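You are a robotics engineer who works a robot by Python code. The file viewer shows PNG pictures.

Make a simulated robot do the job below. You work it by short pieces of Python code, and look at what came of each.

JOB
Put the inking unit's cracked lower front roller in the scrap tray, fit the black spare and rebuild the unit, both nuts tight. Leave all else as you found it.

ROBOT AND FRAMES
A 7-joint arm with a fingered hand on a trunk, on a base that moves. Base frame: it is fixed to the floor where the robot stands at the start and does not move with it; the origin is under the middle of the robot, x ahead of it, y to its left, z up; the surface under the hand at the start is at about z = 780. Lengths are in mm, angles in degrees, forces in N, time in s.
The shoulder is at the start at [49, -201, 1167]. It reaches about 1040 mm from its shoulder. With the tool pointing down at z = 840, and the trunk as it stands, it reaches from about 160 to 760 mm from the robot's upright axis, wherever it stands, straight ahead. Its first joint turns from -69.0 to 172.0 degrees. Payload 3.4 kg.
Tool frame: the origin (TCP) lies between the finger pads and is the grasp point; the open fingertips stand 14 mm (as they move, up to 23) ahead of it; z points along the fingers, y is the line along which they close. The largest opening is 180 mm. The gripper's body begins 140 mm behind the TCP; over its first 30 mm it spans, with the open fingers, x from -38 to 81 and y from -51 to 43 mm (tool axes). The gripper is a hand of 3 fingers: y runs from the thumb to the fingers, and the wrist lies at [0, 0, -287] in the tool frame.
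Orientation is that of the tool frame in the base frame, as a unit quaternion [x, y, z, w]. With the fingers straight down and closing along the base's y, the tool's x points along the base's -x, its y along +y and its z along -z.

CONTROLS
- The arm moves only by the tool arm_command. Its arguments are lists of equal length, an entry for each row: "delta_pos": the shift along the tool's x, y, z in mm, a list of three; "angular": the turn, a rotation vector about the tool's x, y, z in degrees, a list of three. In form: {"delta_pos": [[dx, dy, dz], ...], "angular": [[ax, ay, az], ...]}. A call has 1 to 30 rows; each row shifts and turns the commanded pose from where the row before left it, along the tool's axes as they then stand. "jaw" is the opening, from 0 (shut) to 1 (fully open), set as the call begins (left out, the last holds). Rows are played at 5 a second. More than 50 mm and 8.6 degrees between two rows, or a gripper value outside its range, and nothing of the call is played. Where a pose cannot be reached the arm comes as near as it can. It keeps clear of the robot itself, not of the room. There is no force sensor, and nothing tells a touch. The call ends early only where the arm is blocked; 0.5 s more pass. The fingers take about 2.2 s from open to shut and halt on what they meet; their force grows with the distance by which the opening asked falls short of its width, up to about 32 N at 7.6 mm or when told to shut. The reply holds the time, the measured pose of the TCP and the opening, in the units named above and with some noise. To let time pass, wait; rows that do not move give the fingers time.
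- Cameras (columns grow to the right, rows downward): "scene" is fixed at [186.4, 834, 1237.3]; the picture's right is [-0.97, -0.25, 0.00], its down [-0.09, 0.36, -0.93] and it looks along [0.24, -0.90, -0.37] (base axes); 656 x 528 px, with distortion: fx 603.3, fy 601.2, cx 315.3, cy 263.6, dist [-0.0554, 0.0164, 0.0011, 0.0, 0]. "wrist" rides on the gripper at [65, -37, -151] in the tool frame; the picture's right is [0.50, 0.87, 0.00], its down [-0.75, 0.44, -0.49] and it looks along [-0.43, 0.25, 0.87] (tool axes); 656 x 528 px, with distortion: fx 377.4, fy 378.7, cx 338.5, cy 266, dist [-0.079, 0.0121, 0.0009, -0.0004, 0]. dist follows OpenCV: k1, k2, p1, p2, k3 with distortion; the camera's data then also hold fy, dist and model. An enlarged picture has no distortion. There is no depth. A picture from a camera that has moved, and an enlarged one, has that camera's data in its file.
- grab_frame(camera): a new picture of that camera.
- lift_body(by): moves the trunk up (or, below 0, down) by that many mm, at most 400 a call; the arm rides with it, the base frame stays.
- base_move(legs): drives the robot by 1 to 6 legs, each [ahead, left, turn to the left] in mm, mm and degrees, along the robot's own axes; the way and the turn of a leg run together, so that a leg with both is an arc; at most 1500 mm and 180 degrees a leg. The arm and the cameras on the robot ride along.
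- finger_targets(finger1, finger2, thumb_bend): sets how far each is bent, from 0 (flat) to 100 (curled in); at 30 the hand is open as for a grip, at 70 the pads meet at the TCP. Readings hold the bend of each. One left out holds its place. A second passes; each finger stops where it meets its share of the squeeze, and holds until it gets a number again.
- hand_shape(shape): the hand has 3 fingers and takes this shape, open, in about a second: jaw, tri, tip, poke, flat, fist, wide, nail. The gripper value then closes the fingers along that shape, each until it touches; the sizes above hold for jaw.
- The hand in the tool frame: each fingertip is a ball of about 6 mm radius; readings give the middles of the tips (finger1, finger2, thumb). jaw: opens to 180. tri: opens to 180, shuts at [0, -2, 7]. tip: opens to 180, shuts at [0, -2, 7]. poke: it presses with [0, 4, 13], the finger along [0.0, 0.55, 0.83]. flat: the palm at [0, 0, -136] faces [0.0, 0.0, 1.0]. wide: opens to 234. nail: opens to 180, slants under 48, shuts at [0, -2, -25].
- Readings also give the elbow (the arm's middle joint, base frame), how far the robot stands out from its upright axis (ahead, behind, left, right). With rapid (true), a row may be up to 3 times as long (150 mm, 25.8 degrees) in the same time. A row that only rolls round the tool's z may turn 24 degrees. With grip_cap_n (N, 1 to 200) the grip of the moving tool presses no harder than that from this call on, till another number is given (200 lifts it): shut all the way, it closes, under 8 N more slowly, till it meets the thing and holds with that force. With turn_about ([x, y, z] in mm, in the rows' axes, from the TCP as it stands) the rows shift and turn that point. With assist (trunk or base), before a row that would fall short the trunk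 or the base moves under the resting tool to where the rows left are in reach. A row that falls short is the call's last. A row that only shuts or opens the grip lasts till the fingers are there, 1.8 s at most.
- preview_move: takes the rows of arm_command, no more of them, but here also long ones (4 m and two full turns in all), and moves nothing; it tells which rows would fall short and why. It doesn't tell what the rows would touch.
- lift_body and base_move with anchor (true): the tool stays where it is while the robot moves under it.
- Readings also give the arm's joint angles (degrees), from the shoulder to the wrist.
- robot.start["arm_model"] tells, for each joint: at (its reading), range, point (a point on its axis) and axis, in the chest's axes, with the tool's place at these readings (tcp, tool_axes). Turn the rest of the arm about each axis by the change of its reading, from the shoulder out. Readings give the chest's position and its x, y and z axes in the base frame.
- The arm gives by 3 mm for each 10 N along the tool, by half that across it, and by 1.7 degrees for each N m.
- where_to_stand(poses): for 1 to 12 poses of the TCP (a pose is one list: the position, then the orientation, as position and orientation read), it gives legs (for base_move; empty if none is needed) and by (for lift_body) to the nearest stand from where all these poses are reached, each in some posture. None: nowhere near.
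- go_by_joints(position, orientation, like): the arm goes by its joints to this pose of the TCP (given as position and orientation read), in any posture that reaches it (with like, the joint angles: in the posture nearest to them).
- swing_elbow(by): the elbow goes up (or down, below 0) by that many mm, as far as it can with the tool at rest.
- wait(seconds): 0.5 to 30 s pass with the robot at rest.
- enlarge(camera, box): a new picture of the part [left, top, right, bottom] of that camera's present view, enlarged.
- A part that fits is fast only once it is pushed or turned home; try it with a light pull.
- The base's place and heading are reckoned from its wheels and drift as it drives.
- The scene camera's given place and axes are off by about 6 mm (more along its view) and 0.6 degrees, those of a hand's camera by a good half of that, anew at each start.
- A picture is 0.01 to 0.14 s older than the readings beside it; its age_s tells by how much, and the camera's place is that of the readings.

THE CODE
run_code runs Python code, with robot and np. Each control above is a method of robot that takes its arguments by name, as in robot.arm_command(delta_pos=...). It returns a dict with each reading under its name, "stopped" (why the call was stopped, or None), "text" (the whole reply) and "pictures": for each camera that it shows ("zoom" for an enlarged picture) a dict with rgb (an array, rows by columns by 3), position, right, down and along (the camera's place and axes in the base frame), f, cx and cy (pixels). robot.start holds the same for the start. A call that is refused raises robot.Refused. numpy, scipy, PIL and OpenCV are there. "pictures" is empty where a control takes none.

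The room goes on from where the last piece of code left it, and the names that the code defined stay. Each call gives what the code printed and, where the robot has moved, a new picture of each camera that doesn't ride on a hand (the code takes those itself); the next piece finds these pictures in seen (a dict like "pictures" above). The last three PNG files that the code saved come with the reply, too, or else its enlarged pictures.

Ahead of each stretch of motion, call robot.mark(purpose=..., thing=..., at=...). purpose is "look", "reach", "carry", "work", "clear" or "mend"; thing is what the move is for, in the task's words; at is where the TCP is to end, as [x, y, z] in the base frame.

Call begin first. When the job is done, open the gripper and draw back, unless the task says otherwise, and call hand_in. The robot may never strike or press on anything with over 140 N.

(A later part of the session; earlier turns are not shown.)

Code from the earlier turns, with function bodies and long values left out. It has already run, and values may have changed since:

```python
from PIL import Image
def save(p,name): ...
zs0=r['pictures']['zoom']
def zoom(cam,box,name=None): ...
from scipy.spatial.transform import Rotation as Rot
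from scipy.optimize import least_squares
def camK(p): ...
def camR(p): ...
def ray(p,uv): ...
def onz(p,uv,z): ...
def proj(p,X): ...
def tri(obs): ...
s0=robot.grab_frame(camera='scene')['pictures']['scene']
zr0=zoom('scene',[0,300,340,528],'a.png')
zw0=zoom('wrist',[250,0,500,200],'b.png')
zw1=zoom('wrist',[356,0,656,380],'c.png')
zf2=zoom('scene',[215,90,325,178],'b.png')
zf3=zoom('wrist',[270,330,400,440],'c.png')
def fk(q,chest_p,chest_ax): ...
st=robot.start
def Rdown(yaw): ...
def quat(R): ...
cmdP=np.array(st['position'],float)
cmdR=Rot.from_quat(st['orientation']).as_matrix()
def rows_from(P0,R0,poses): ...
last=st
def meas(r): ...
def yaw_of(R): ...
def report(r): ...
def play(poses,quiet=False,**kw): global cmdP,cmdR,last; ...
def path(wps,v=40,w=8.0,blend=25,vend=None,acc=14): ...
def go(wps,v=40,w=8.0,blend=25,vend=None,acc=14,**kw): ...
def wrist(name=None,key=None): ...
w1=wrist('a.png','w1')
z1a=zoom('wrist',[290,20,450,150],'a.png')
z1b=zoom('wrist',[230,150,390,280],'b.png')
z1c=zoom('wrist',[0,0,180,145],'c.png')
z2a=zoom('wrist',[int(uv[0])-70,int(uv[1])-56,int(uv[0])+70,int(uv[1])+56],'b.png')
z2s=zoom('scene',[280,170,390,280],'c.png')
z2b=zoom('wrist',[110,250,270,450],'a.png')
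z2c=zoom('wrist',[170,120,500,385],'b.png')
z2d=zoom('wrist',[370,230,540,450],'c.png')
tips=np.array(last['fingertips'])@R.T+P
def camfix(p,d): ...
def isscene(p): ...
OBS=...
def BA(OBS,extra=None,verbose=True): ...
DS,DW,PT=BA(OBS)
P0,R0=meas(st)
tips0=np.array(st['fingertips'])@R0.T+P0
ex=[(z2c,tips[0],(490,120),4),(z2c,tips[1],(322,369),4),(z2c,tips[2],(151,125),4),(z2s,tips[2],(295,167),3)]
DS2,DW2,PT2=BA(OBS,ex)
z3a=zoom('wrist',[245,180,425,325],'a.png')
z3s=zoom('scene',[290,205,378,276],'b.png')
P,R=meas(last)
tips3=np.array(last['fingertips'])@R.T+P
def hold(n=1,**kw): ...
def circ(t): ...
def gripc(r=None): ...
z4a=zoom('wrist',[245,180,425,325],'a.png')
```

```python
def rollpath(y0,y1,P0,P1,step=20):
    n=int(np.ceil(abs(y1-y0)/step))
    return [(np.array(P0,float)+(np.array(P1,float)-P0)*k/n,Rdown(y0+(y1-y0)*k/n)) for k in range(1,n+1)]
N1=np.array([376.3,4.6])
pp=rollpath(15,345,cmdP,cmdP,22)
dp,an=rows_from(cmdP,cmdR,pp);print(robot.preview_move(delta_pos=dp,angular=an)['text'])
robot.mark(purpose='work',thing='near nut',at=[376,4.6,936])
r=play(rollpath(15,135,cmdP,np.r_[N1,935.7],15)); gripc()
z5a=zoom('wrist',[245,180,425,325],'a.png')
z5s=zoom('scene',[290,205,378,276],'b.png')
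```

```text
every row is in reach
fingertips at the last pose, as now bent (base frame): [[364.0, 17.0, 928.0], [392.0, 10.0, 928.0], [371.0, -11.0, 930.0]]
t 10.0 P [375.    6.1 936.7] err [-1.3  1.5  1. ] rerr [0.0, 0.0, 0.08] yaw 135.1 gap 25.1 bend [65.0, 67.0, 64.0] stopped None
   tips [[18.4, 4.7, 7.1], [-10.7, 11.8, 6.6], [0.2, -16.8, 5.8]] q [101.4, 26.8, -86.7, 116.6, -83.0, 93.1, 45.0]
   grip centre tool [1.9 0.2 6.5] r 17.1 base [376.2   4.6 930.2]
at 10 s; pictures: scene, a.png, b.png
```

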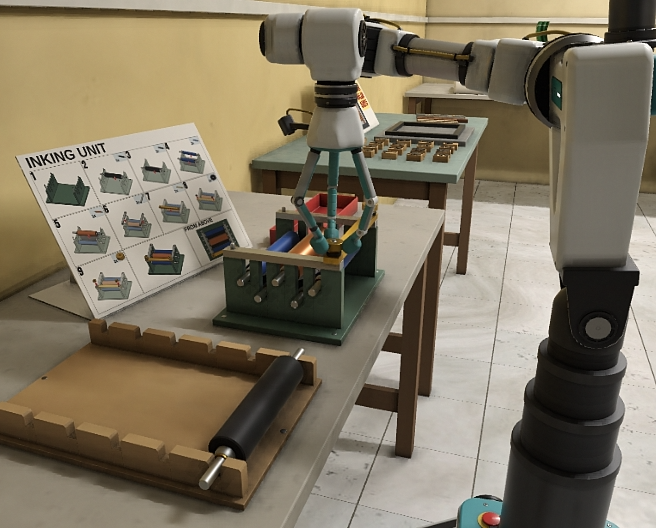

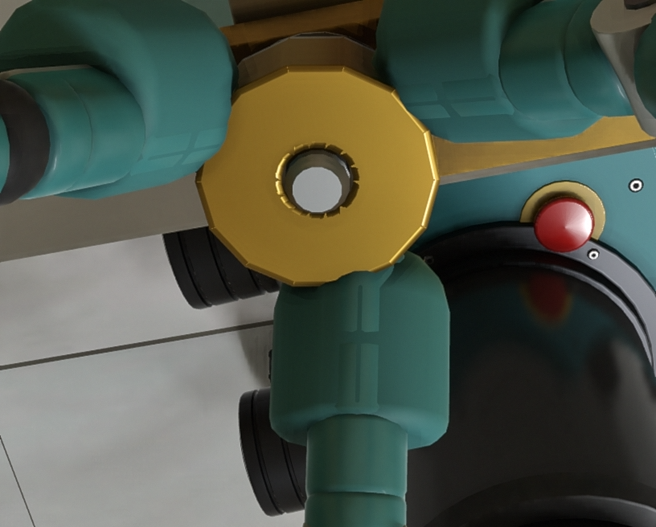

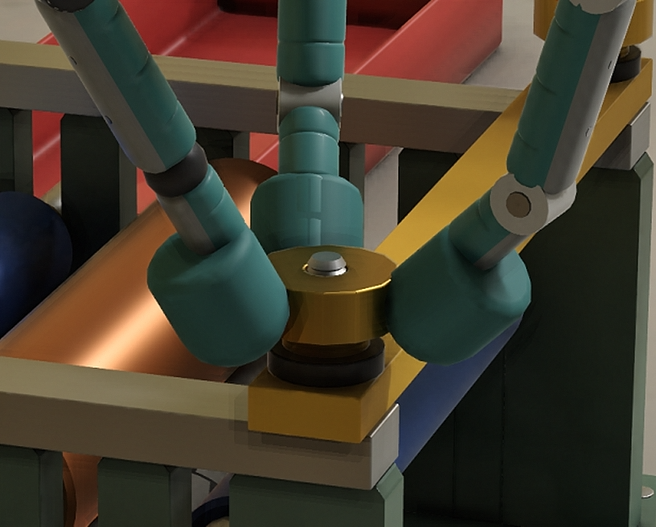

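```python
r=play(rollpath(135,340,cmdP,np.r_[N1,936.3],23)); gripc()
z6a=zoom('wrist',[245,180,425,325],'a.png')
z6s=zoom('scene',[290,205,378,276])
def crop(p,box,s=4): 
    im=Image.fromarray(np.asarray(p['rgb']).astype(np.uint8)).crop(box);return im.resize((im.width*s,im.height*s),Image.BICUBIC)
def hcat(ims,name):
    W=sum(i.width for i in ims);H=max(i.height for i in ims);o=Image.new('RGB',(W,H));x=0
    for i in ims:o.paste(i,(x,0));x+=i.width
    o.save(name)
hcat([crop(p,(270,235,380,400),3) for p in (z3s,z5s,z6s)],'b.png')
print(z6s['f'])
```

```text
t 12.3 P [375.5   6.6 936.7] err [-0.8  2.   0.4] rerr [-0.02, -0.11, 0.19] yaw -19.8 gap 25.9 bend [66.0, 65.0, 64.0] stopped None
   tips [[12.5, 7.7, 6.4], [-16.1, 8.3, 7.5], [0.4, -18.3, 5.6]] q [94.6, 26.0, -79.7, 116.5, -86.6, 99.3, -159.6]
   grip centre tool [-2.  -1.4  6.5] r 17.1 base [376.9   4.6 930.2]
4462.6
at 12 s; pictures: scene, a.png, b.png
```

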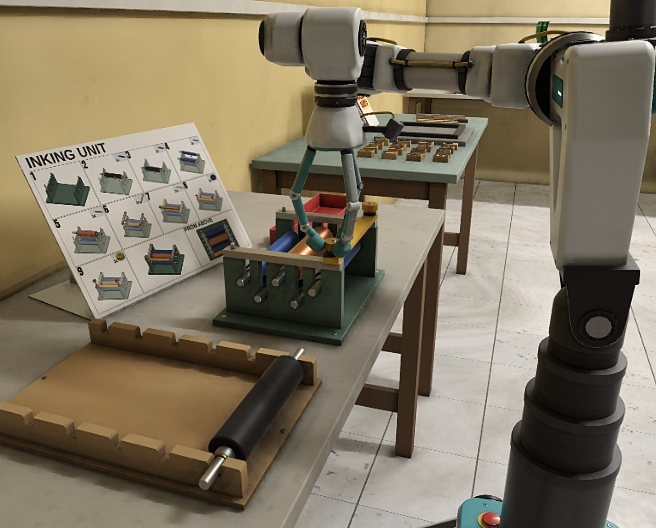

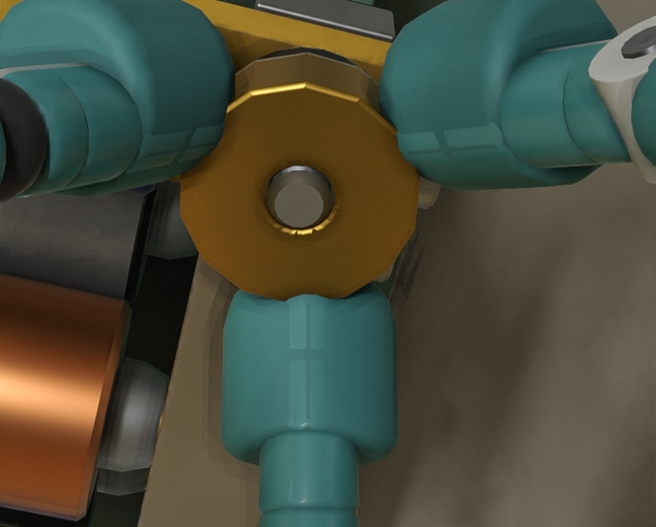

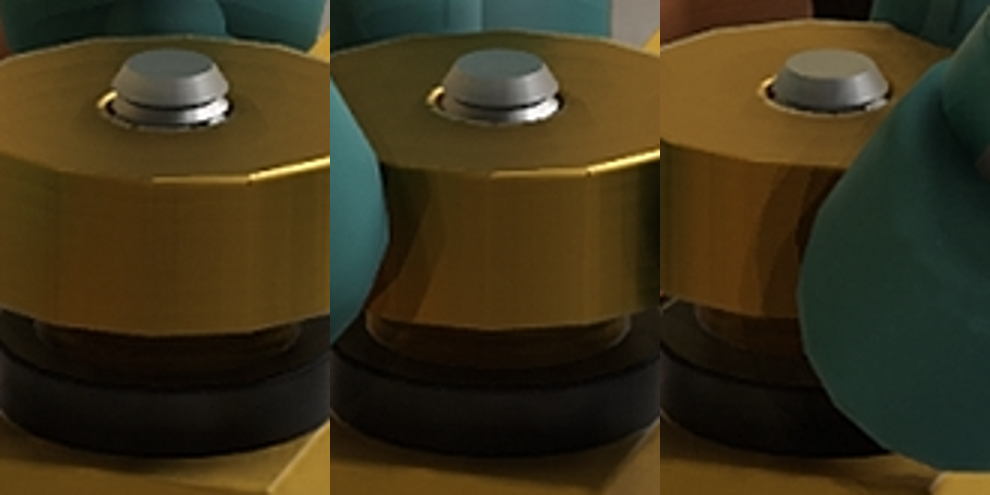

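```python
def unscrew(N,z,ya,yb,ycur,cap=14,lead=2.6,opening=0.24):
    P=np.r_[N,z]
    play([(cmdP,cmdR)]+rollpath(ycur,ya,cmdP,P,23.8),jaw=opening,quiet=True)
    r=play([(cmdP,cmdR)]+rollpath(ya,yb,P,P+[0,0,lead],23.8),jaw=0.0,grip_cap_n=cap); gripc()
    return r
r=unscrew(N1,936.0,14,345,340)
z7a=zoom('wrist',[245,180,425,325],'a.png')
z7s=zoom('scene',[290,205,378,276])
hcat([crop(p,(240,215,380,400),3) for p in (z6s,z7s)],'b.png')
```

```text
t 21.6 P [376.4   6.4 938.7] err [0.1 1.8 0.1] rerr [0.13, 0.1, 0.18] yaw -14.8 gap 26.3 bend [65.0, 65.0, 64.0] stopped None
   tips [[14.0, 9.2, 7.0], [-13.9, 9.2, 6.9], [-0.3, -18.2, 6.2]] q [94.7, 25.9, -79.4, 116.1, -86.3, 99.7, -165.0]
   grip centre tool [ 0.  -1.   6.7] r 17.3 base [376.1   5.5 932. ]
at 22 s; pictures: scene, a.png, b.png
```

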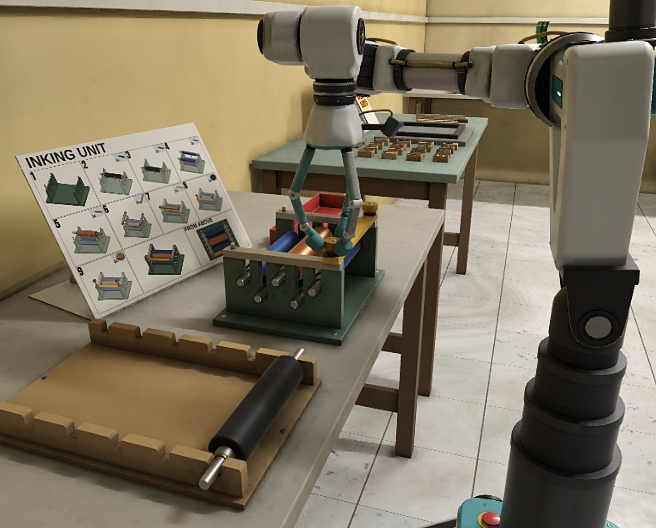

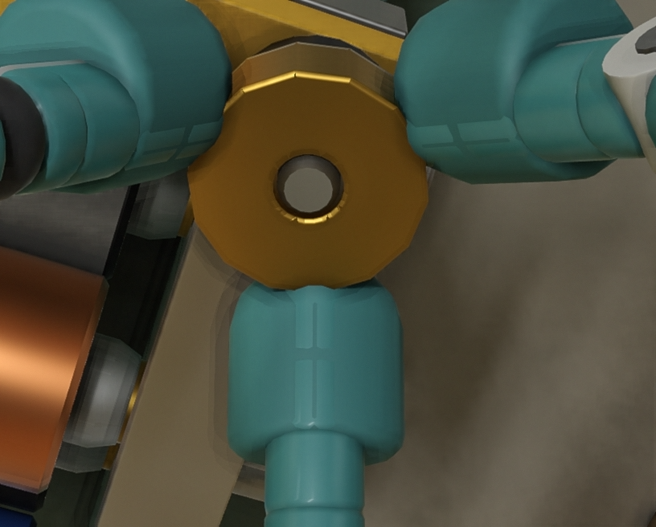

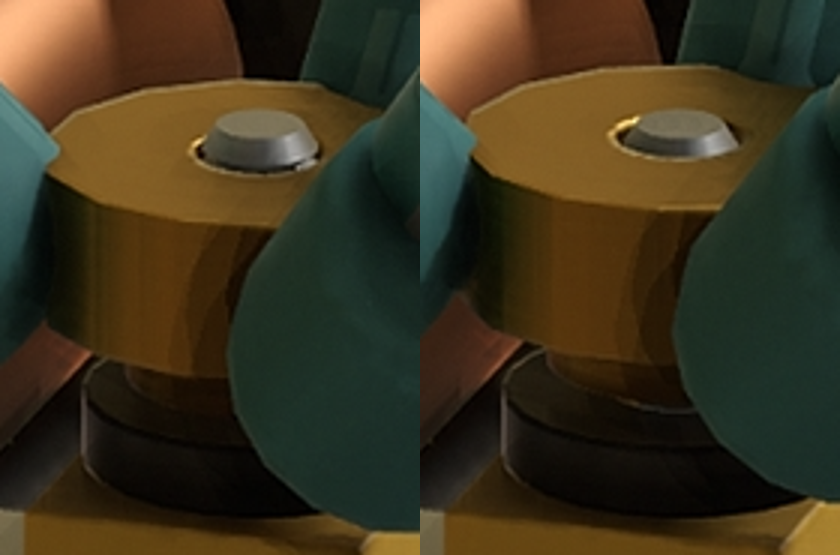

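```python
def nut_top(p,cols=(305,325),y0=150,y1=300):
    a=np.asarray(p['rgb']).astype(float)[y0:y1,cols[0]:cols[1]].mean(1)
    Rr,G,B=a.T
    m=(Rr>60)&(G/Rr>0.68)&(G/Rr<0.88)&(B/Rr<0.5)
    for i in range(len(m)-6):
        if m[i:i+6].all(): return y0+i
print([nut_top(p) for p in (z3s,z5s,z6s,z7s)])
zn=937.2; h=[nut_top(z7s)]; ims=[]
for k in range(3):
    r=unscrew(N1,zn,14,345,345); zn+=1.15
    p=zoom('scene',[290,205,378,276]); h.append(nut_top(p)); ims.append(crop(p,(250,195,370,400),2)); print(h)
    if h[-1] is None or not 3<=h[-2]-h[-1]<=7: break
hcat(ims,'b.png'); z8a=zoom('wrist',[245,180,425,325],'a.png')
```

```text
[277, 276, 242, 238]
t 30.3 P [377.5   4.7 938.6] err [ 1.2  0.1 -1.2] rerr [0.0, 0.0, 0.05] yaw -14.9 gap 26.2 bend [65.0, 65.0, 64.0] stopped None
   tips [[14.4, 9.2, 7.5], [-14.3, 8.1, 6.3], [-0.3, -17.7, 6.6]] q [95.2, 26.0, -79.9, 116.2, -86.1, 99.2, -164.6]
   grip centre tool [ 0.4 -0.6  6.8] r 17.1 base [376.9   4.2 931.8]
[238, 233]
t 39.0 P [374.    4.6 940.8] err [-2.3  0.  -0.2] rerr [0.24, 0.08, 0.18] yaw -14.8 gap 24.1 bend [66.0, 65.0, 65.0] stopped None
   tips [[13.7, 8.0, 7.1], [-16.4, 8.2, 6.4], [-0.5, -17.5, 6.8]] q [95.1, 26.2, -79.5, 116.4, -85.8, 99.4, -164.7]
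   grip centre tool [-1.4 -0.3  6.8] r 17.2 base [375.3   4.  934. ]
[238, 233, 226]
t 48.0 P [375.4   5.7 944.7] err [-0.9  1.1  2.6] rerr [0.13, 0.1, 0.18] yaw -14.8 gap 27.2 bend [66.0, 65.0, 64.0] stopped None
   tips [[14.4, 8.5, 5.7], [-16.0, 9.1, 8.1], [0.0, -17.9, 6.5]] q [94.9, 26.0, -79.0, 116.1, -85.8, 99.9, -164.7]
   grip centre tool [-1.  -0.2  6.8] r 17.7 base [376.3   5.2 937.9]
[238, 233, 226, 209]
at 48 s; pictures: scene, b.png, a.png
```

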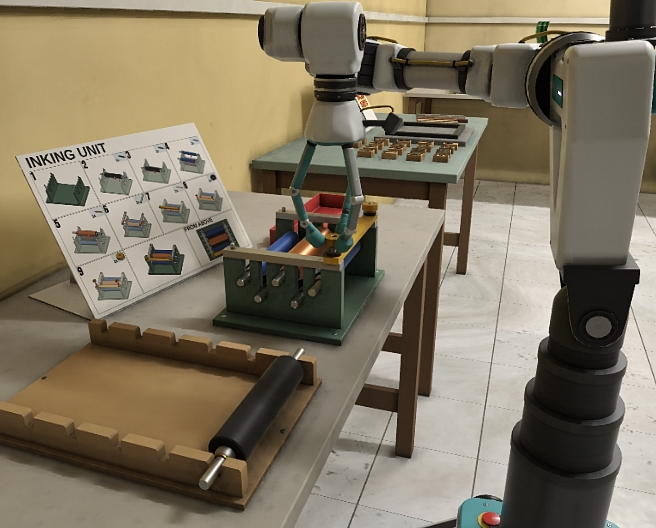

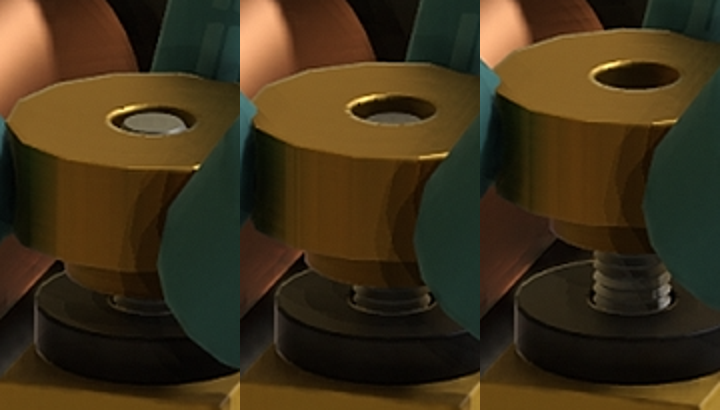

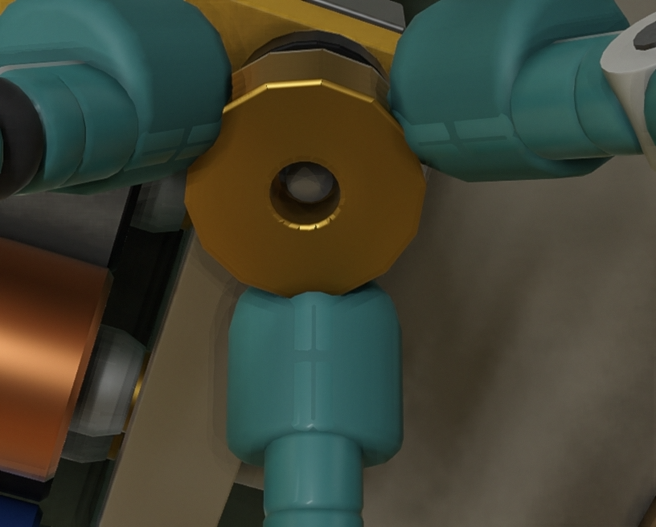

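```python
zr1=zoom('scene',[80,305,210,385],'a.png')
zr2=zoom('scene',[200,330,330,410],'b.png')
zr3=zoom('scene',[130,410,270,520],'c.png')
for n,p,uvs,z in [('near teeth',z2b,[(291,396),(312,414),(347,370),(367,388),(443,352),(446,322),(467,342),(544,305),(552,270),(574,291)],820),('z2d',z2d,[(115,190),(134,212),(222,172),(238,136),(255,155),(300,134),(420,434),(464,432),(316,484),(396,458)],820)]:
    print(n,[onz(camfix(p,DW2),uv,z).round(0).tolist() for uv in uvs])
print(tri([(camfix(z2b,DW2),(312,414)),(camfix(zr0,DS2),(178,107))]))
print(tri([(camfix(z2d,DW2),(300,134)),(camfix(zr0,DS2),(606,180))]))
print(tri([(camfix(z2d,DW2),(464,432)),(camfix(zr0,DS2),(471,385))]))
print('spare ends',tri([(camfix(z2d,DW2),(200,95)),(camfix(zr0,DS2),(583,159))]),tri([(camfix(z2d,DW2),(421,462)),(camfix(zr0,DS2),(397,414))]))
```

```text
near teeth [[724.0, 137.0, 820.0], [726.0, 152.0, 820.0], [689.0, 140.0, 820.0], [690.0, 154.0, 820.0], [643.0, 157.0, 820.0], [628.0, 144.0, 820.0], [629.0, 159.0, 820.0], [584.0, 161.0, 820.0], [568.0, 147.0, 820.0], [568.0, 163.0, 820.0]]
z2d [[447.0, 156.0, 820.0], [447.0, 171.0, 820.0], [403.0, 175.0, 820.0], [388.0, 162.0, 820.0], [386.0, 175.0, 820.0], [365.0, 177.0, 820.0], [401.0, 389.0, 820.0], [381.0, 401.0, 820.0], [466.0, 394.0, 820.0], [420.0, 400.0, 820.0]]
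(array([720.3, 149.2, 823.3]), [0.8319148417239347, 0.8319148417237687])
(array([363.9, 172.9, 825.1]), [0.7612577204595139, 0.7612577204595936])
(array([378.8, 391.8, 825.9]), [1.02926922816381, 1.02926922816391])
spare ends (array([390.7, 136.4, 817.4]), [0.3245488305900455, 0.3245488305899008]) (array([410.3, 413.8, 818. ]), [0.14250919267129492, 0.14250919267130485])
at 48 s; pictures: a.png, b.png, c.png
```

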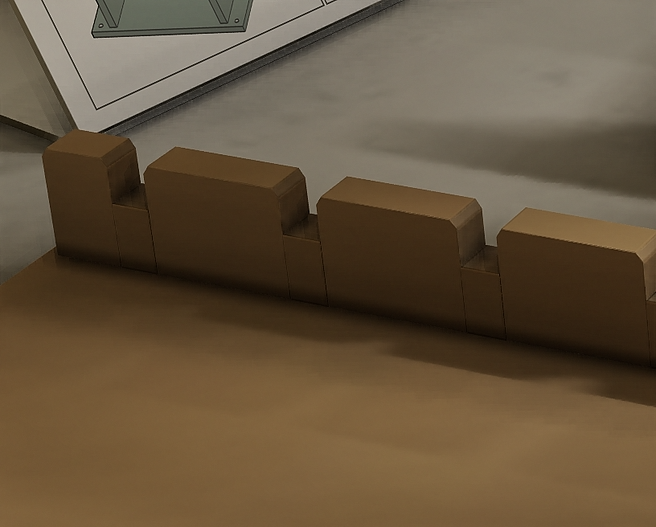

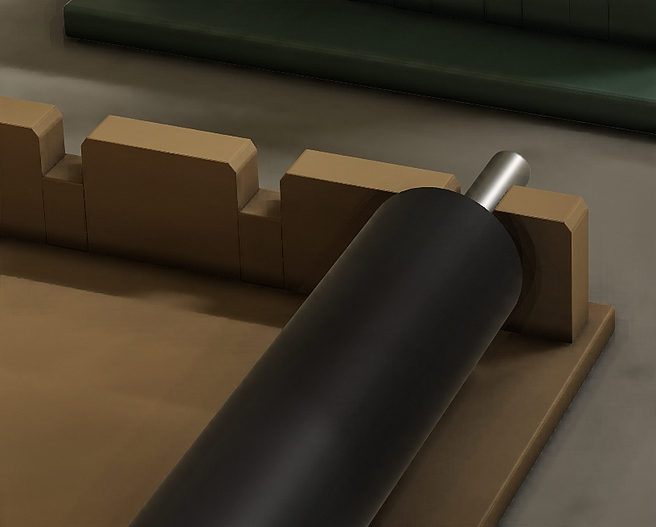

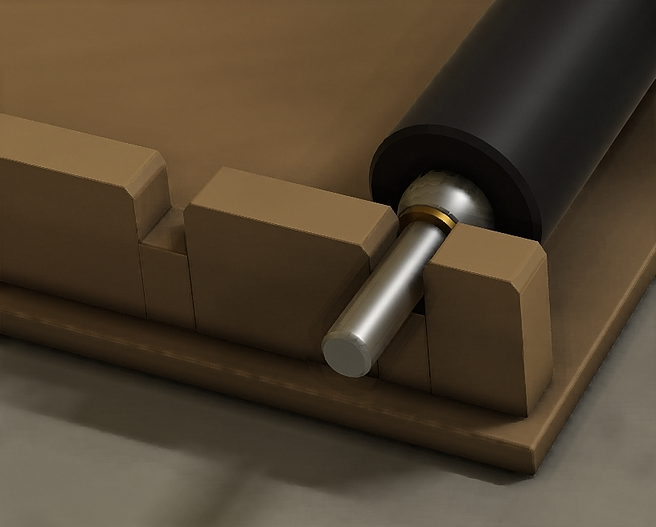

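```python
def yawpath(wps,y0,v=40,wmax=8.3,blend=25,vend=None,acc=14):
    """wps: (x,y,z,yaw), tool down; yaw unwrapped"""
    W=[(cmdP,y0)]+[(np.array(w[:3],float),w[3]) for w in wps];out=[]
    for (Pa,ya),(Pb,yb) in zip(W[:-1],W[1:]):
        n=max(1,int(np.ceil(abs(yb-ya)/120)))
        for k in range(1,n+1): out.append((Pa+(Pb-Pa)*k/n,Rdown(ya+(yb-ya)*k/n)))
    return path(out,v,wmax,blend,vend,acc)
robot.mark(purpose='carry',thing='near nut',at=[470,88,799])
pp=[(cmdP+[0,0,d],cmdR) for d in (4,10,18,28)]
r=play(pp)
p=zoom('scene',[290,185,378,256+10],'a.png')
```

```text
t 49.4 P [375.9   5.2 973.7] err [-0.4  0.6  3.6] rerr [0.13, 0.1, -0.06] yaw -15.1 gap 28.0 bend [66.0, 65.0, 63.0] stopped None
   tips [[15.0, 7.7, 5.6], [-15.0, 7.7, 8.1], [0.5, -18.5, 5.7]] q [97.2, 25.4, -77.0, 115.0, -82.7, 101.9, -164.6]
at 49 s; pictures: scene, a.png
```

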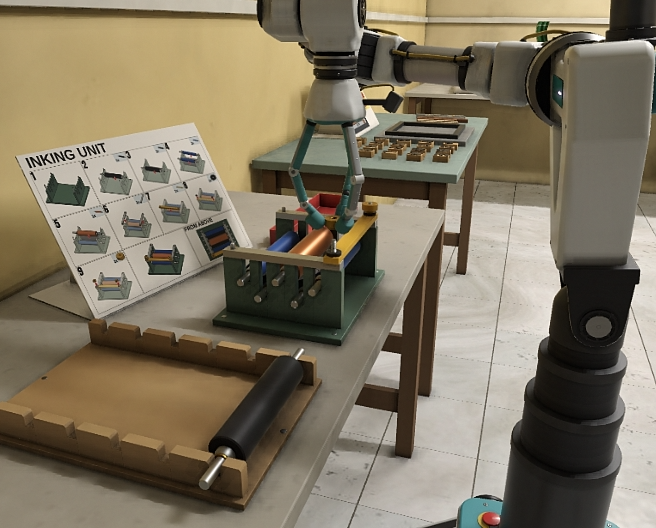

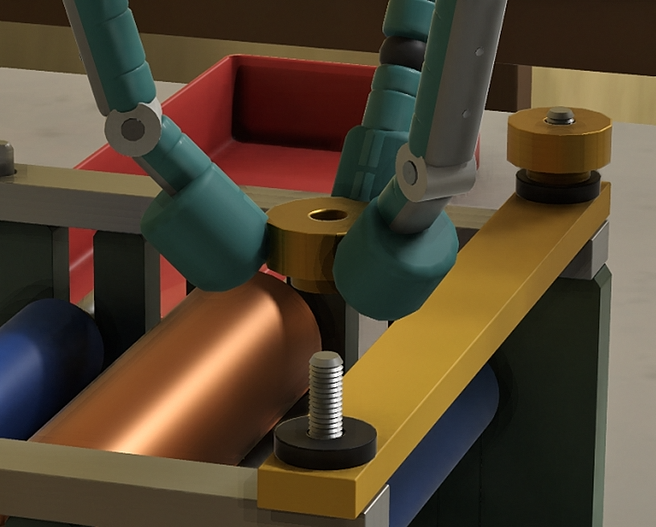

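```python
r=play(yawpath([(455,88,965,240),(470,88,860,150),(470,88,806,141)],345,v=40,vend=6)); gripc()
def zat(cam,X,hw=44,name=None,d=None):
    base=s0 if cam=='scene' else wrist()
    d=(DS2 if cam=='scene' else DW2) if d is None else d
    u,v=proj(camfix(base,d),X)[0];hh=hw*528/656
    u=min(max(u,hw),656-hw);v=min(max(v,hh),528-hh)
    return zoom(cam,[int(round(u-hw)),int(round(v-hh)),int(round(u+hw)),int(round(v+hh))],name)
p=zat('scene',[470,88,800],name='a.png'); q=zoom('wrist',[245,180,425,325],'b.png')
```

```text
t 55.5 P [469.4  88.  807.9] err [-0.6  0.   1.9] rerr [0.11, -0.04, -0.01] yaw 141.0 gap 28.2 bend [66.0, 65.0, 63.0] stopped None
   tips [[14.7, 7.3, 6.2], [-15.3, 7.7, 6.4], [0.5, -18.5, 5.7]] q [89.8, 14.0, -92.7, 92.1, -96.1, 86.1, 27.4]
   grip centre tool [-0.4 -1.2  6.1] r 17.3 base [469.8  89.2 801.8]
at 56 s; pictures: scene, a.png, b.png
```

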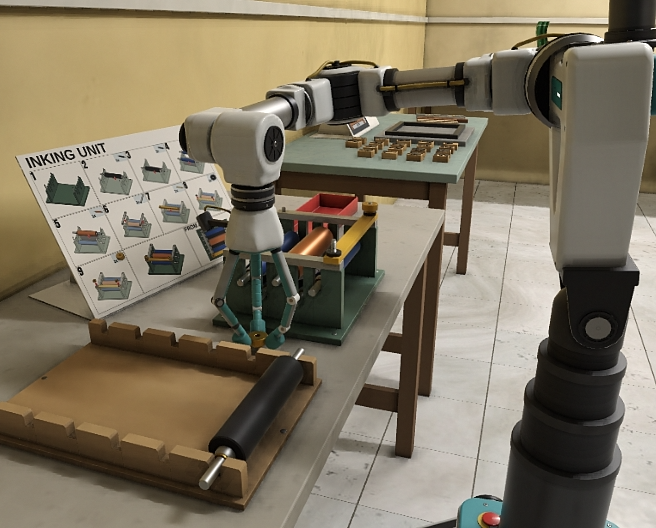

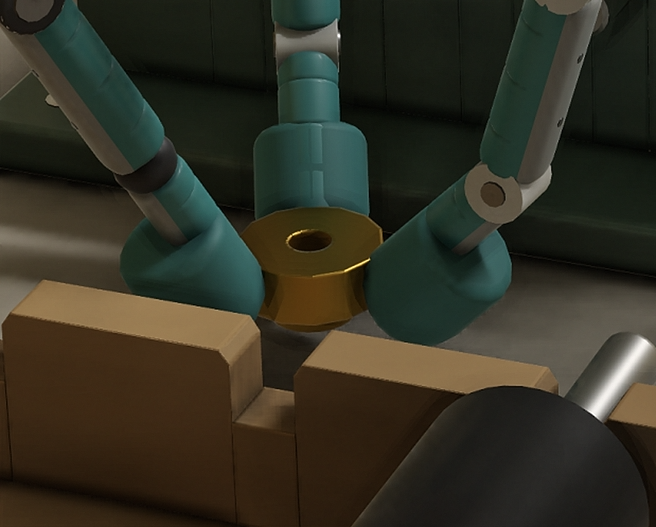

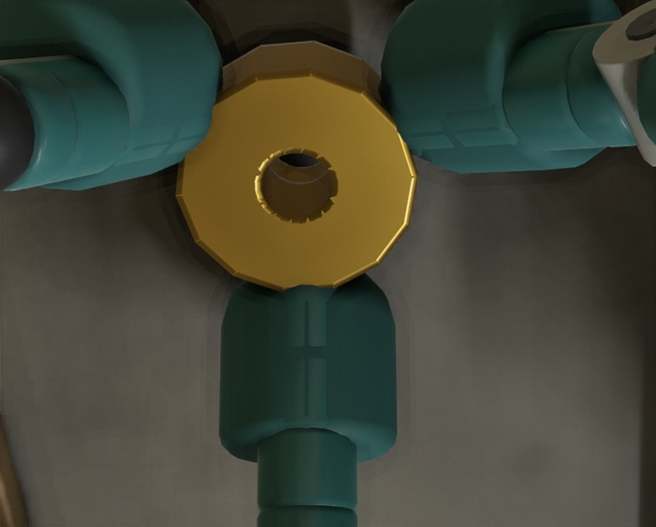

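```python
pq=[]
for z in (800.5,797.5,795):
    r=play([(np.r_[cmdP[:2],(cmdP[2]+z)/2],cmdR),(np.r_[cmdP[:2],z],cmdR)])
    p=zat('scene',[470,88,800]);pq.append(crop(p,(220,180,460,400),2))
    if r['position'][2]-z>4.2: break
hcat(pq,'a.png'); q=zoom('wrist',[245,180,425,325],'b.png')
```

```text
t 56.3 P [470.   88.6 802.8] err [0.  0.6 2.3] rerr [0.11, -0.04, 0.1] yaw 141.1 gap 28.0 bend [66.0, 65.0, 63.0] stopped None
   tips [[14.7, 7.3, 6.2], [-16.0, 6.8, 5.8], [0.5, -18.5, 5.7]] q [89.4, 14.2, -93.0, 92.2, -96.6, 85.8, 27.4]
t 57.0 P [468.6  88.4 800.1] err [-1.4  0.4  2.6] rerr [0.07, -0.15, 0.1] yaw 141.1 gap 28.0 bend [66.0, 65.0, 63.0] stopped None
   tips [[14.7, 6.4, 6.7], [-16.0, 6.8, 5.8], [0.5, -18.5, 5.7]] q [89.1, 14.1, -93.1, 92.1, -96.8, 85.5, 27.3]
t 57.8 P [469.2  88.8 797.2] err [-0.8  0.8  2.2] rerr [0.07, -0.15, 0.1] yaw 141.1 gap 28.0 bend [66.0, 65.0, 63.0] stopped None
   tips [[14.7, 6.4, 6.7], [-16.0, 6.8, 5.8], [0.5, -18.5, 5.7]] q [88.9, 14.0, -93.3, 92.1, -97.0, 85.4, 27.4]
at 58 s; pictures: scene, a.png, b.png
```

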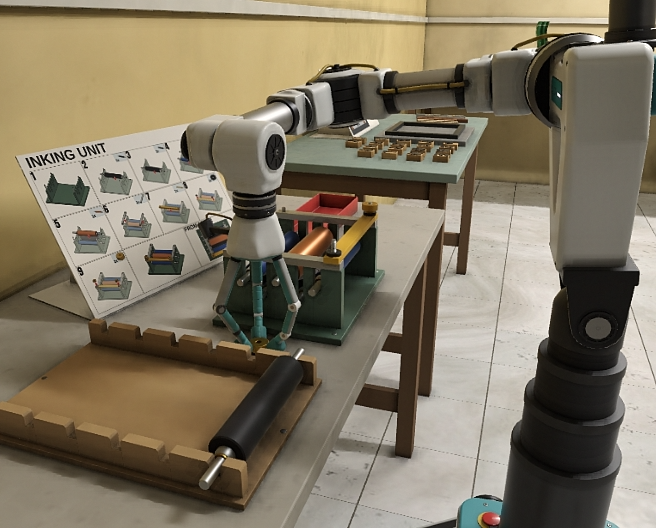

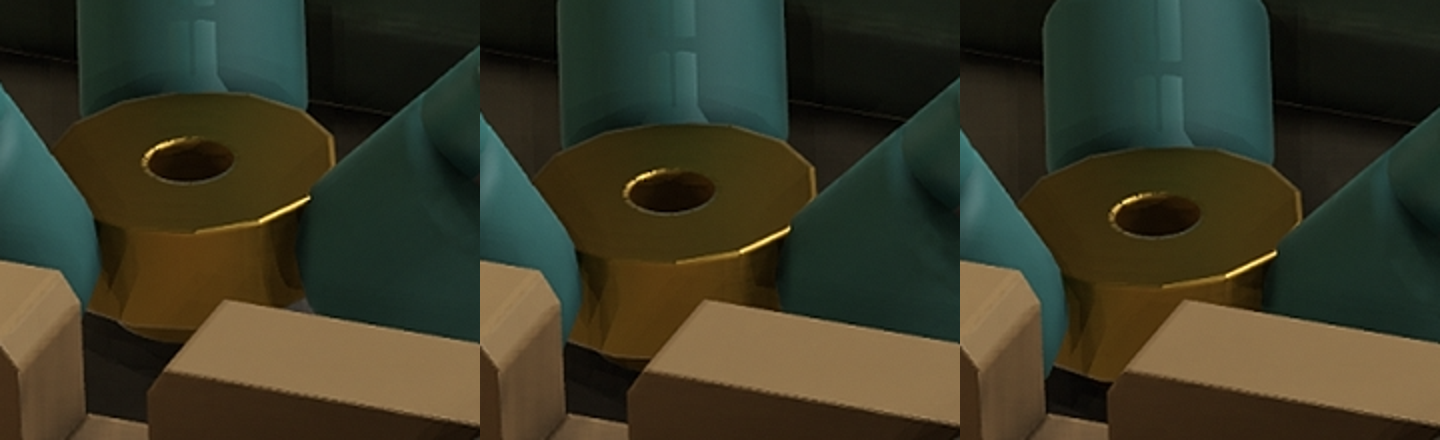

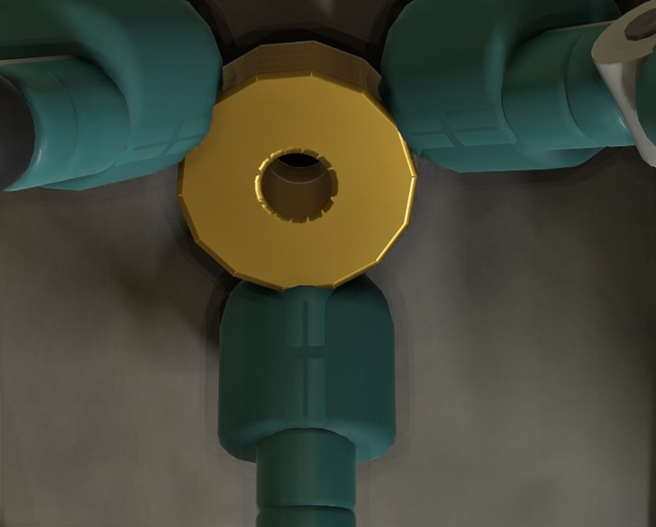

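```python
pq=pq[-1:]
for z in (792.5,790):
    r=play([(np.r_[cmdP[:2],z],cmdR)])
    p=zat('scene',[470,88,800]);pq.append(crop(p,(220,180,460,400),2))
    if r['position'][2]-z>3.3: break
hcat(pq,'a.png'); q=zoom('wrist',[245,180,425,325],'b.png')
```

```text
t 58.1 P [469.2  88.8 796.9] err [-0.8  0.8  4.4] rerr [0.18, -0.18, 0.1] yaw 141.1 gap 28.0 bend [66.0, 66.0, 63.0] stopped None
   tips [[14.7, 6.4, 6.7], [-16.0, 6.8, 5.8], [0.5, -18.5, 5.7]] q [88.9, 14.0, -93.3, 92.1, -97.1, 85.3, 27.5]
at 58 s; pictures: scene, a.png, b.png
```

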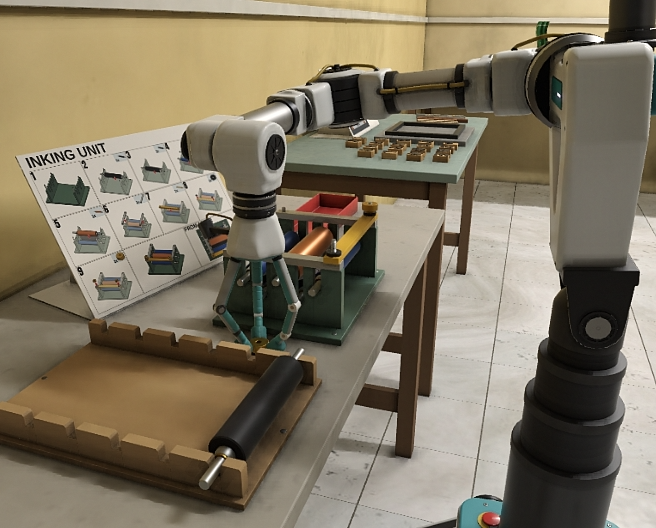

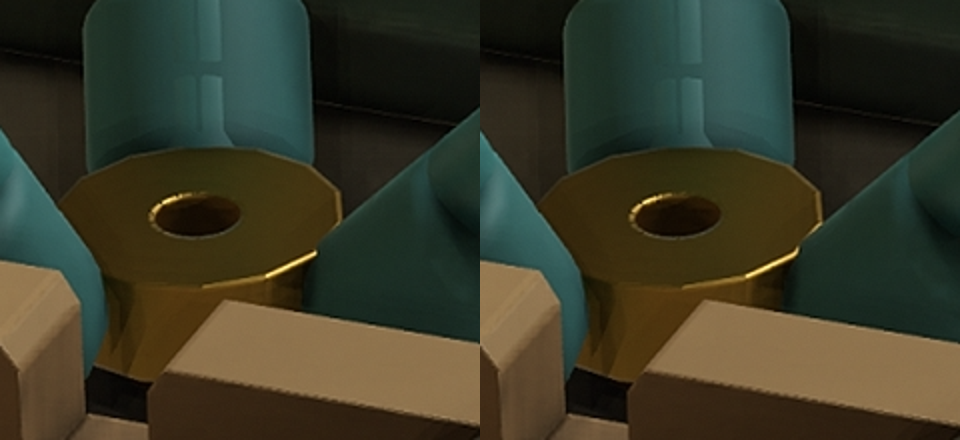

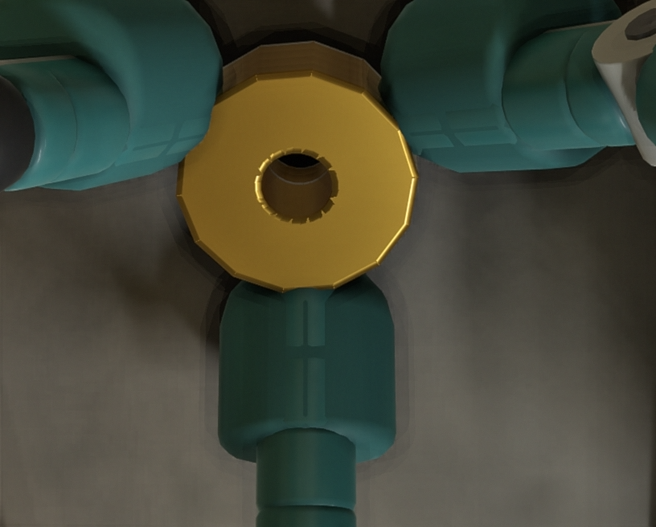

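```python
p1=zat('scene',[470,88,800])
robot.mark(purpose='clear',thing='near nut',at=[470,88,900])
r=play([(cmdP+[0,0,2],cmdR)]*2,jaw=0.25)
p2=zat('scene',[470,88,800])
hcat([crop(p,(220,180,460,400),2) for p in (p1,p2)],'a.png'); q=zoom('wrist',[245,180,425,325],'b.png'); nut1_tab_pic=q
```

```text
t 59.1 P [469.   88.8 795.9] err [-1.   0.8  1.4] rerr [0.11, -0.04, 0.1] yaw 141.1 gap 40.9 bend [62.0, 62.0, 60.0] stopped None
   tips [[21.5, 10.4, 7.1], [-23.0, 11.8, 6.9], [0.2, -27.6, 7.4]] q [88.9, 13.8, -93.3, 91.8, -97.0, 85.3, 27.4]
at 59 s; pictures: scene, a.png, b.png
```

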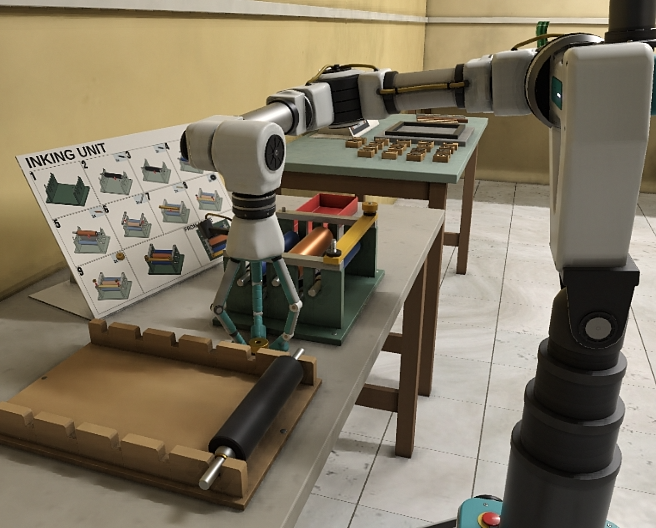

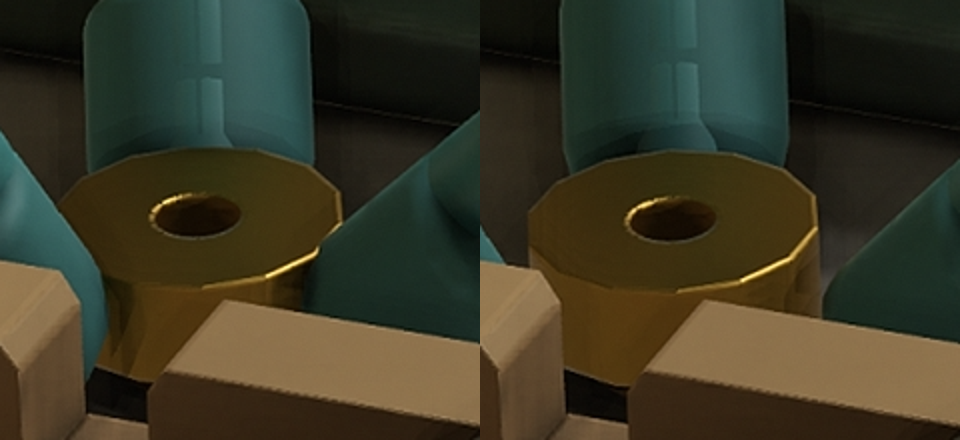

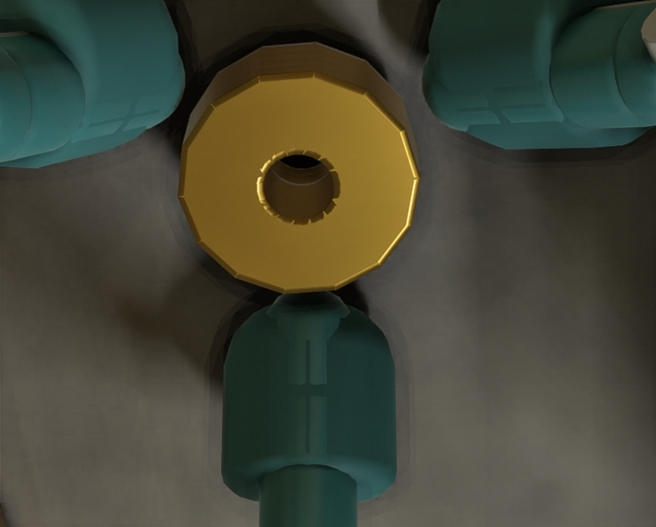

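```python
NUT1_TAB=np.array([469.8,89.2,797.0])
def prev(poses):
    dp,an=rows_from(cmdP,cmdR,poses);t=robot.preview_move(delta_pos=dp,angular=an)['text'];print(t.split('\n')[0])
for y in (15,0,-10,-20,-30):
    prev([([470,88,900],Rdown(141)),([440,20,990],Rdown(100)),([361,-214,985],Rdown(y)),([361,-214,935],Rdown(y))])
for y in (300,320,330,345):
    prev([([470,88,900],Rdown(141)),([440,20,990],Rdown(100)),([361,-214,985],Rdown(15)),([361,-214,935],Rdown(15)),([361,-214,935],Rdown(170)),([361,-214,935],Rdown(y))])
```

```text
every row is in reach
every row is in reach
every row is in reach
every row is in reach
would fall short: row 4 (row 4: joint 3, 7 at its end (1 is at the shoulder); short by 25.0 mm and 1.0 degrees; another posture of the arm reaches the last pose; with assist the robot looks for a place from which the rows are in reach)
every row is in reach
every row is in reach
would fall short: row 6 (row 6: joint 7 at its end (1 is at the shoulder); short by 0.0 mm and 4.0 degrees; another posture of the arm reaches the last pose; with assist the robot looks for a place from which the rows are in reach)
would fall short: row 6 (row 6: joint 7 at its end (1 is at the shoulder); short by 0.0 mm and 18.0 degrees; another posture of the arm reaches the last pose; with assist the robot looks for a place from which the rows are in reach)
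at 59 s; pictures: scene
```

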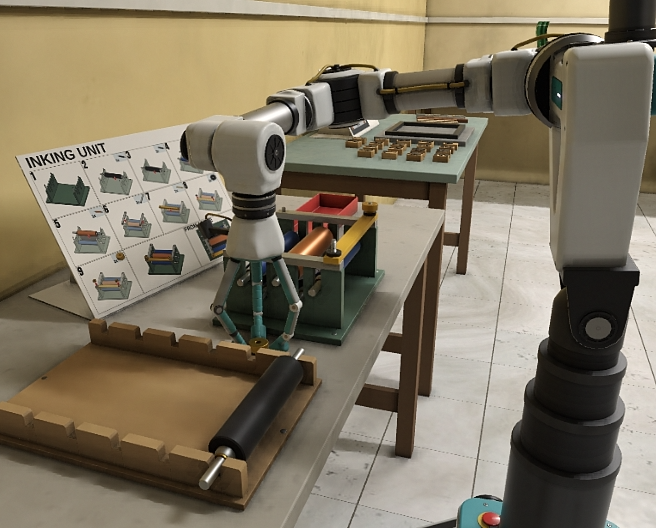

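```python
robot.mark(purpose='reach',thing='far nut',at=[361,-214,936])
r=play(yawpath([(470,88,860,141),(465,80,985,110),(410,-70,1005,60)],141,v=45,vend=20))
w9=wrist('a.png','w9')
z9a=zat('wrist',[376.5,4.6,938],hw=70); z9b=zat('wrist',[546,-7.6,911],hw=70); z9c=zat('wrist',[470,89,796],hw=70)
r=play(yawpath([(361,-214,985,5)],60,v=45))
w10=wrist('b.png','w10'); z10a=zat('wrist',[361,-214,938],hw=70,name='c.png'); z10b=zat('wrist',[531,-226,911],hw=70); z10c=zat('wrist',[376.5,4.6,938],hw=70)
```

```text
t 62.4 P [ 407.1  -70.6 1007.5] err [-2.9 -0.6  2.5] rerr [0.0, 0.0, 0.0] yaw 60.0 gap 45.8 bend [60.0, 60.0, 60.0] stopped None
   tips [[25.2, 14.2, 7.3], [-24.8, 13.6, 7.1], [0.3, -28.6, 7.0]] q [105.8, 38.2, -81.9, 114.4, -76.7, 99.9, 107.9]
t 65.0 P [ 361.8 -213.3  988.1] err [0.8 0.7 3.1] rerr [0.12, -0.22, 0.04] yaw 5.0 gap 45.8 bend [60.0, 60.0, 60.0] stopped None
   tips [[25.2, 14.2, 7.3], [-24.8, 13.6, 7.1], [0.3, -28.6, 7.0]] q [106.4, 65.1, -83.5, 127.4, -76.5, 100.1, 148.7]
at 65 s; pictures: scene, a.png, b.png, c.png
```

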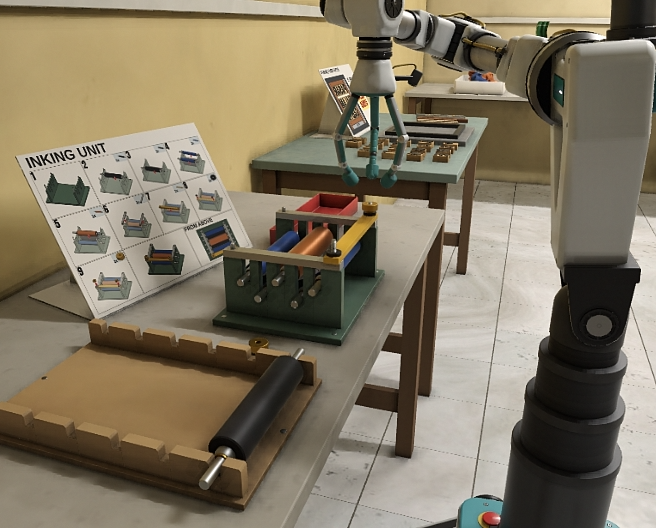

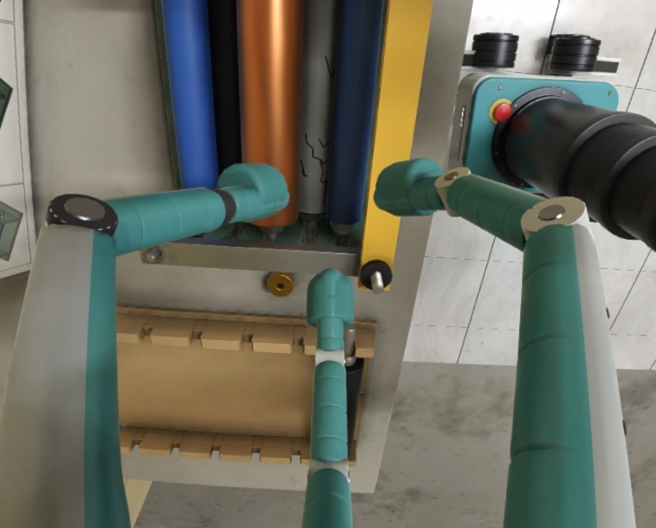

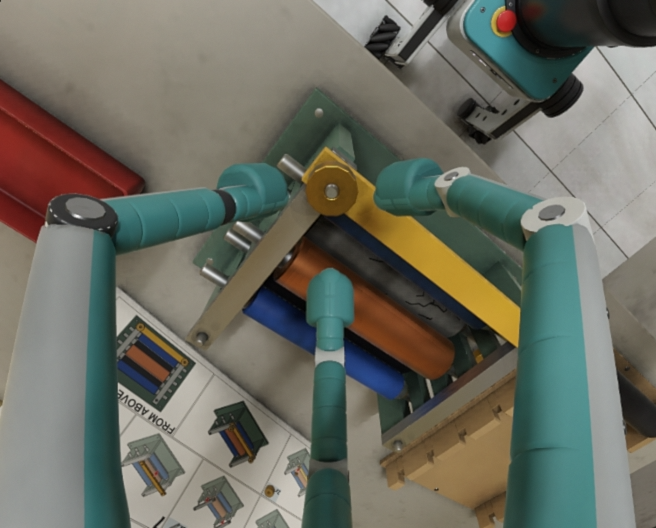

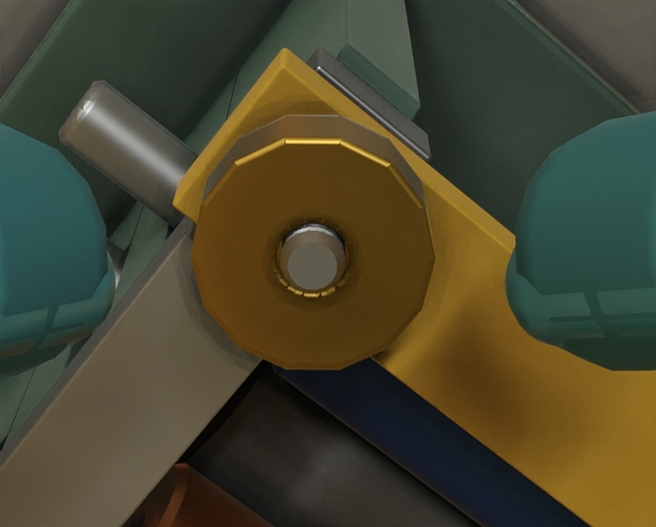

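```python
save(z9a,'a.png');save(z9b,'b.png');save(z10b,'c.png')
print(onz(camfix(z10a,DW2),(313,268),937.8))
```

```text
[ 362.1 -215.4  937.8]
at 65 s; pictures: a.png, b.png, c.png
```

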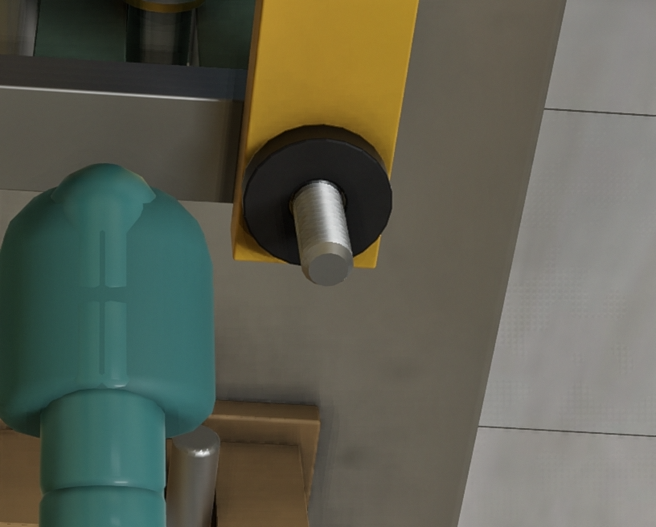

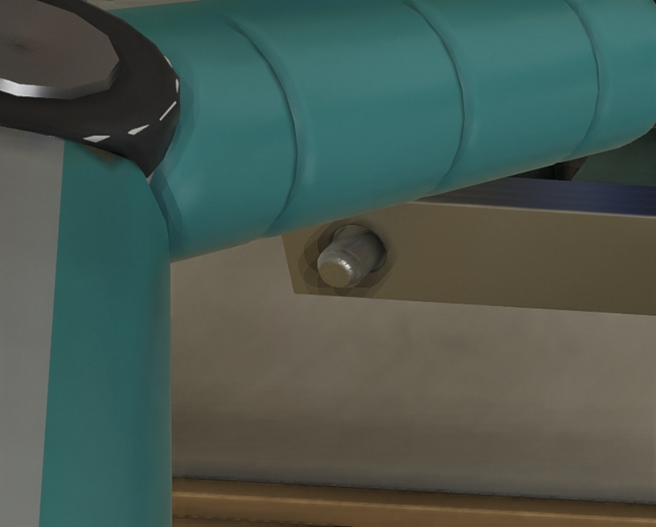

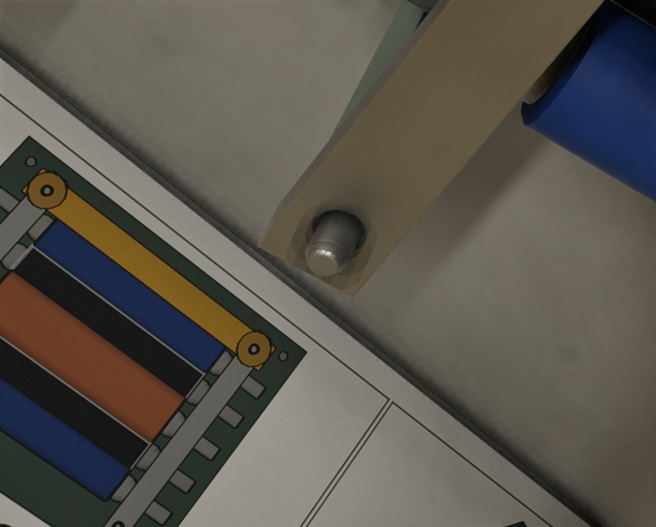

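```python
OBS['stud1']+=[(z9a,(328,268)),(z3a,(319,213)),(z4a,(321,216)),(z5a,(318,190)),(z6a,(299,207)),(z7a,(308,190))]
OBS['pinL']+=[(z9b,(335,272))]
OBS['pinR']+=[(z10b,(322,262))]
OBS['stud2']=[(z10a,(313,268)),(zs0,(543,71))]
OBS['rackcornerFR']+=[(z9a,(320,421))]
ex2=[(p,X,uv,6) for p,X,uv,s in ex]
DS2,DW2,PT=BA(OBS,ex2)
print(np.linalg.norm(PT['stud1']-PT['stud2']),np.linalg.norm(PT['pinL']-PT['pinR']),np.linalg.norm((PT['stud1']-PT['pinL'])[:2]),np.linalg.norm((PT['stud2']-PT['pinR'])[:2]))
```

```text
res rackcornerFR (272, 45) [0.4 2.6]
  extra (490, 120) [-4.6  1.7]
  extra (322, 369) [-4.6  1.5]
  extra (151, 125) [-6.   1.3]
  extra (295, 167) [-3.8  0.4]
cost 29.879964366991672 scene [3.28, 0.45, -5.7, 0.0, 0.19, 0.2] wrist [2.09, 5.58, 2.12, -0.12, -0.17, -0.16] sd [0.63, 0.86, 1.38, 0.17, 0.18, 0.14]
stud1 [376.    5.  937.7] [0.3 0.4 1.3]
pinL [545.4  -7.1 911.2] [0.6 0.6 1.6]
pinR [ 530.4 -227.   911.8] [0.8 0.9 1.7]
rackscrewB [726.8 251.8 787. ] [1.7 1.9 2.2]
rackscrewF [371.2 276.6 788.5] [1.1 1.7 1.8]
basescrewFL [366.6  30.9 792.6] [0.6 0.7 1.7]
sheetcorner [763.3  73.2 783.2] [3.7 1.9 3.9]
rackcornerFR [355.5 151.1 787.4] [0.8 1.1 1.8]
barLcornerA [557.3 -17.4 903.4] [0.8 0.7 1.8]
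barLcornerB [559.   2. 903.] [0.7 0.7 1.6]
stud2 [ 361.2 -214.3  937. ] [0.6 0.6 1.7]
219.77220192769877 220.35995030707826 169.86979578716256 169.67723426100102
at 65 s; pictures: none, as the robot has not moved
```

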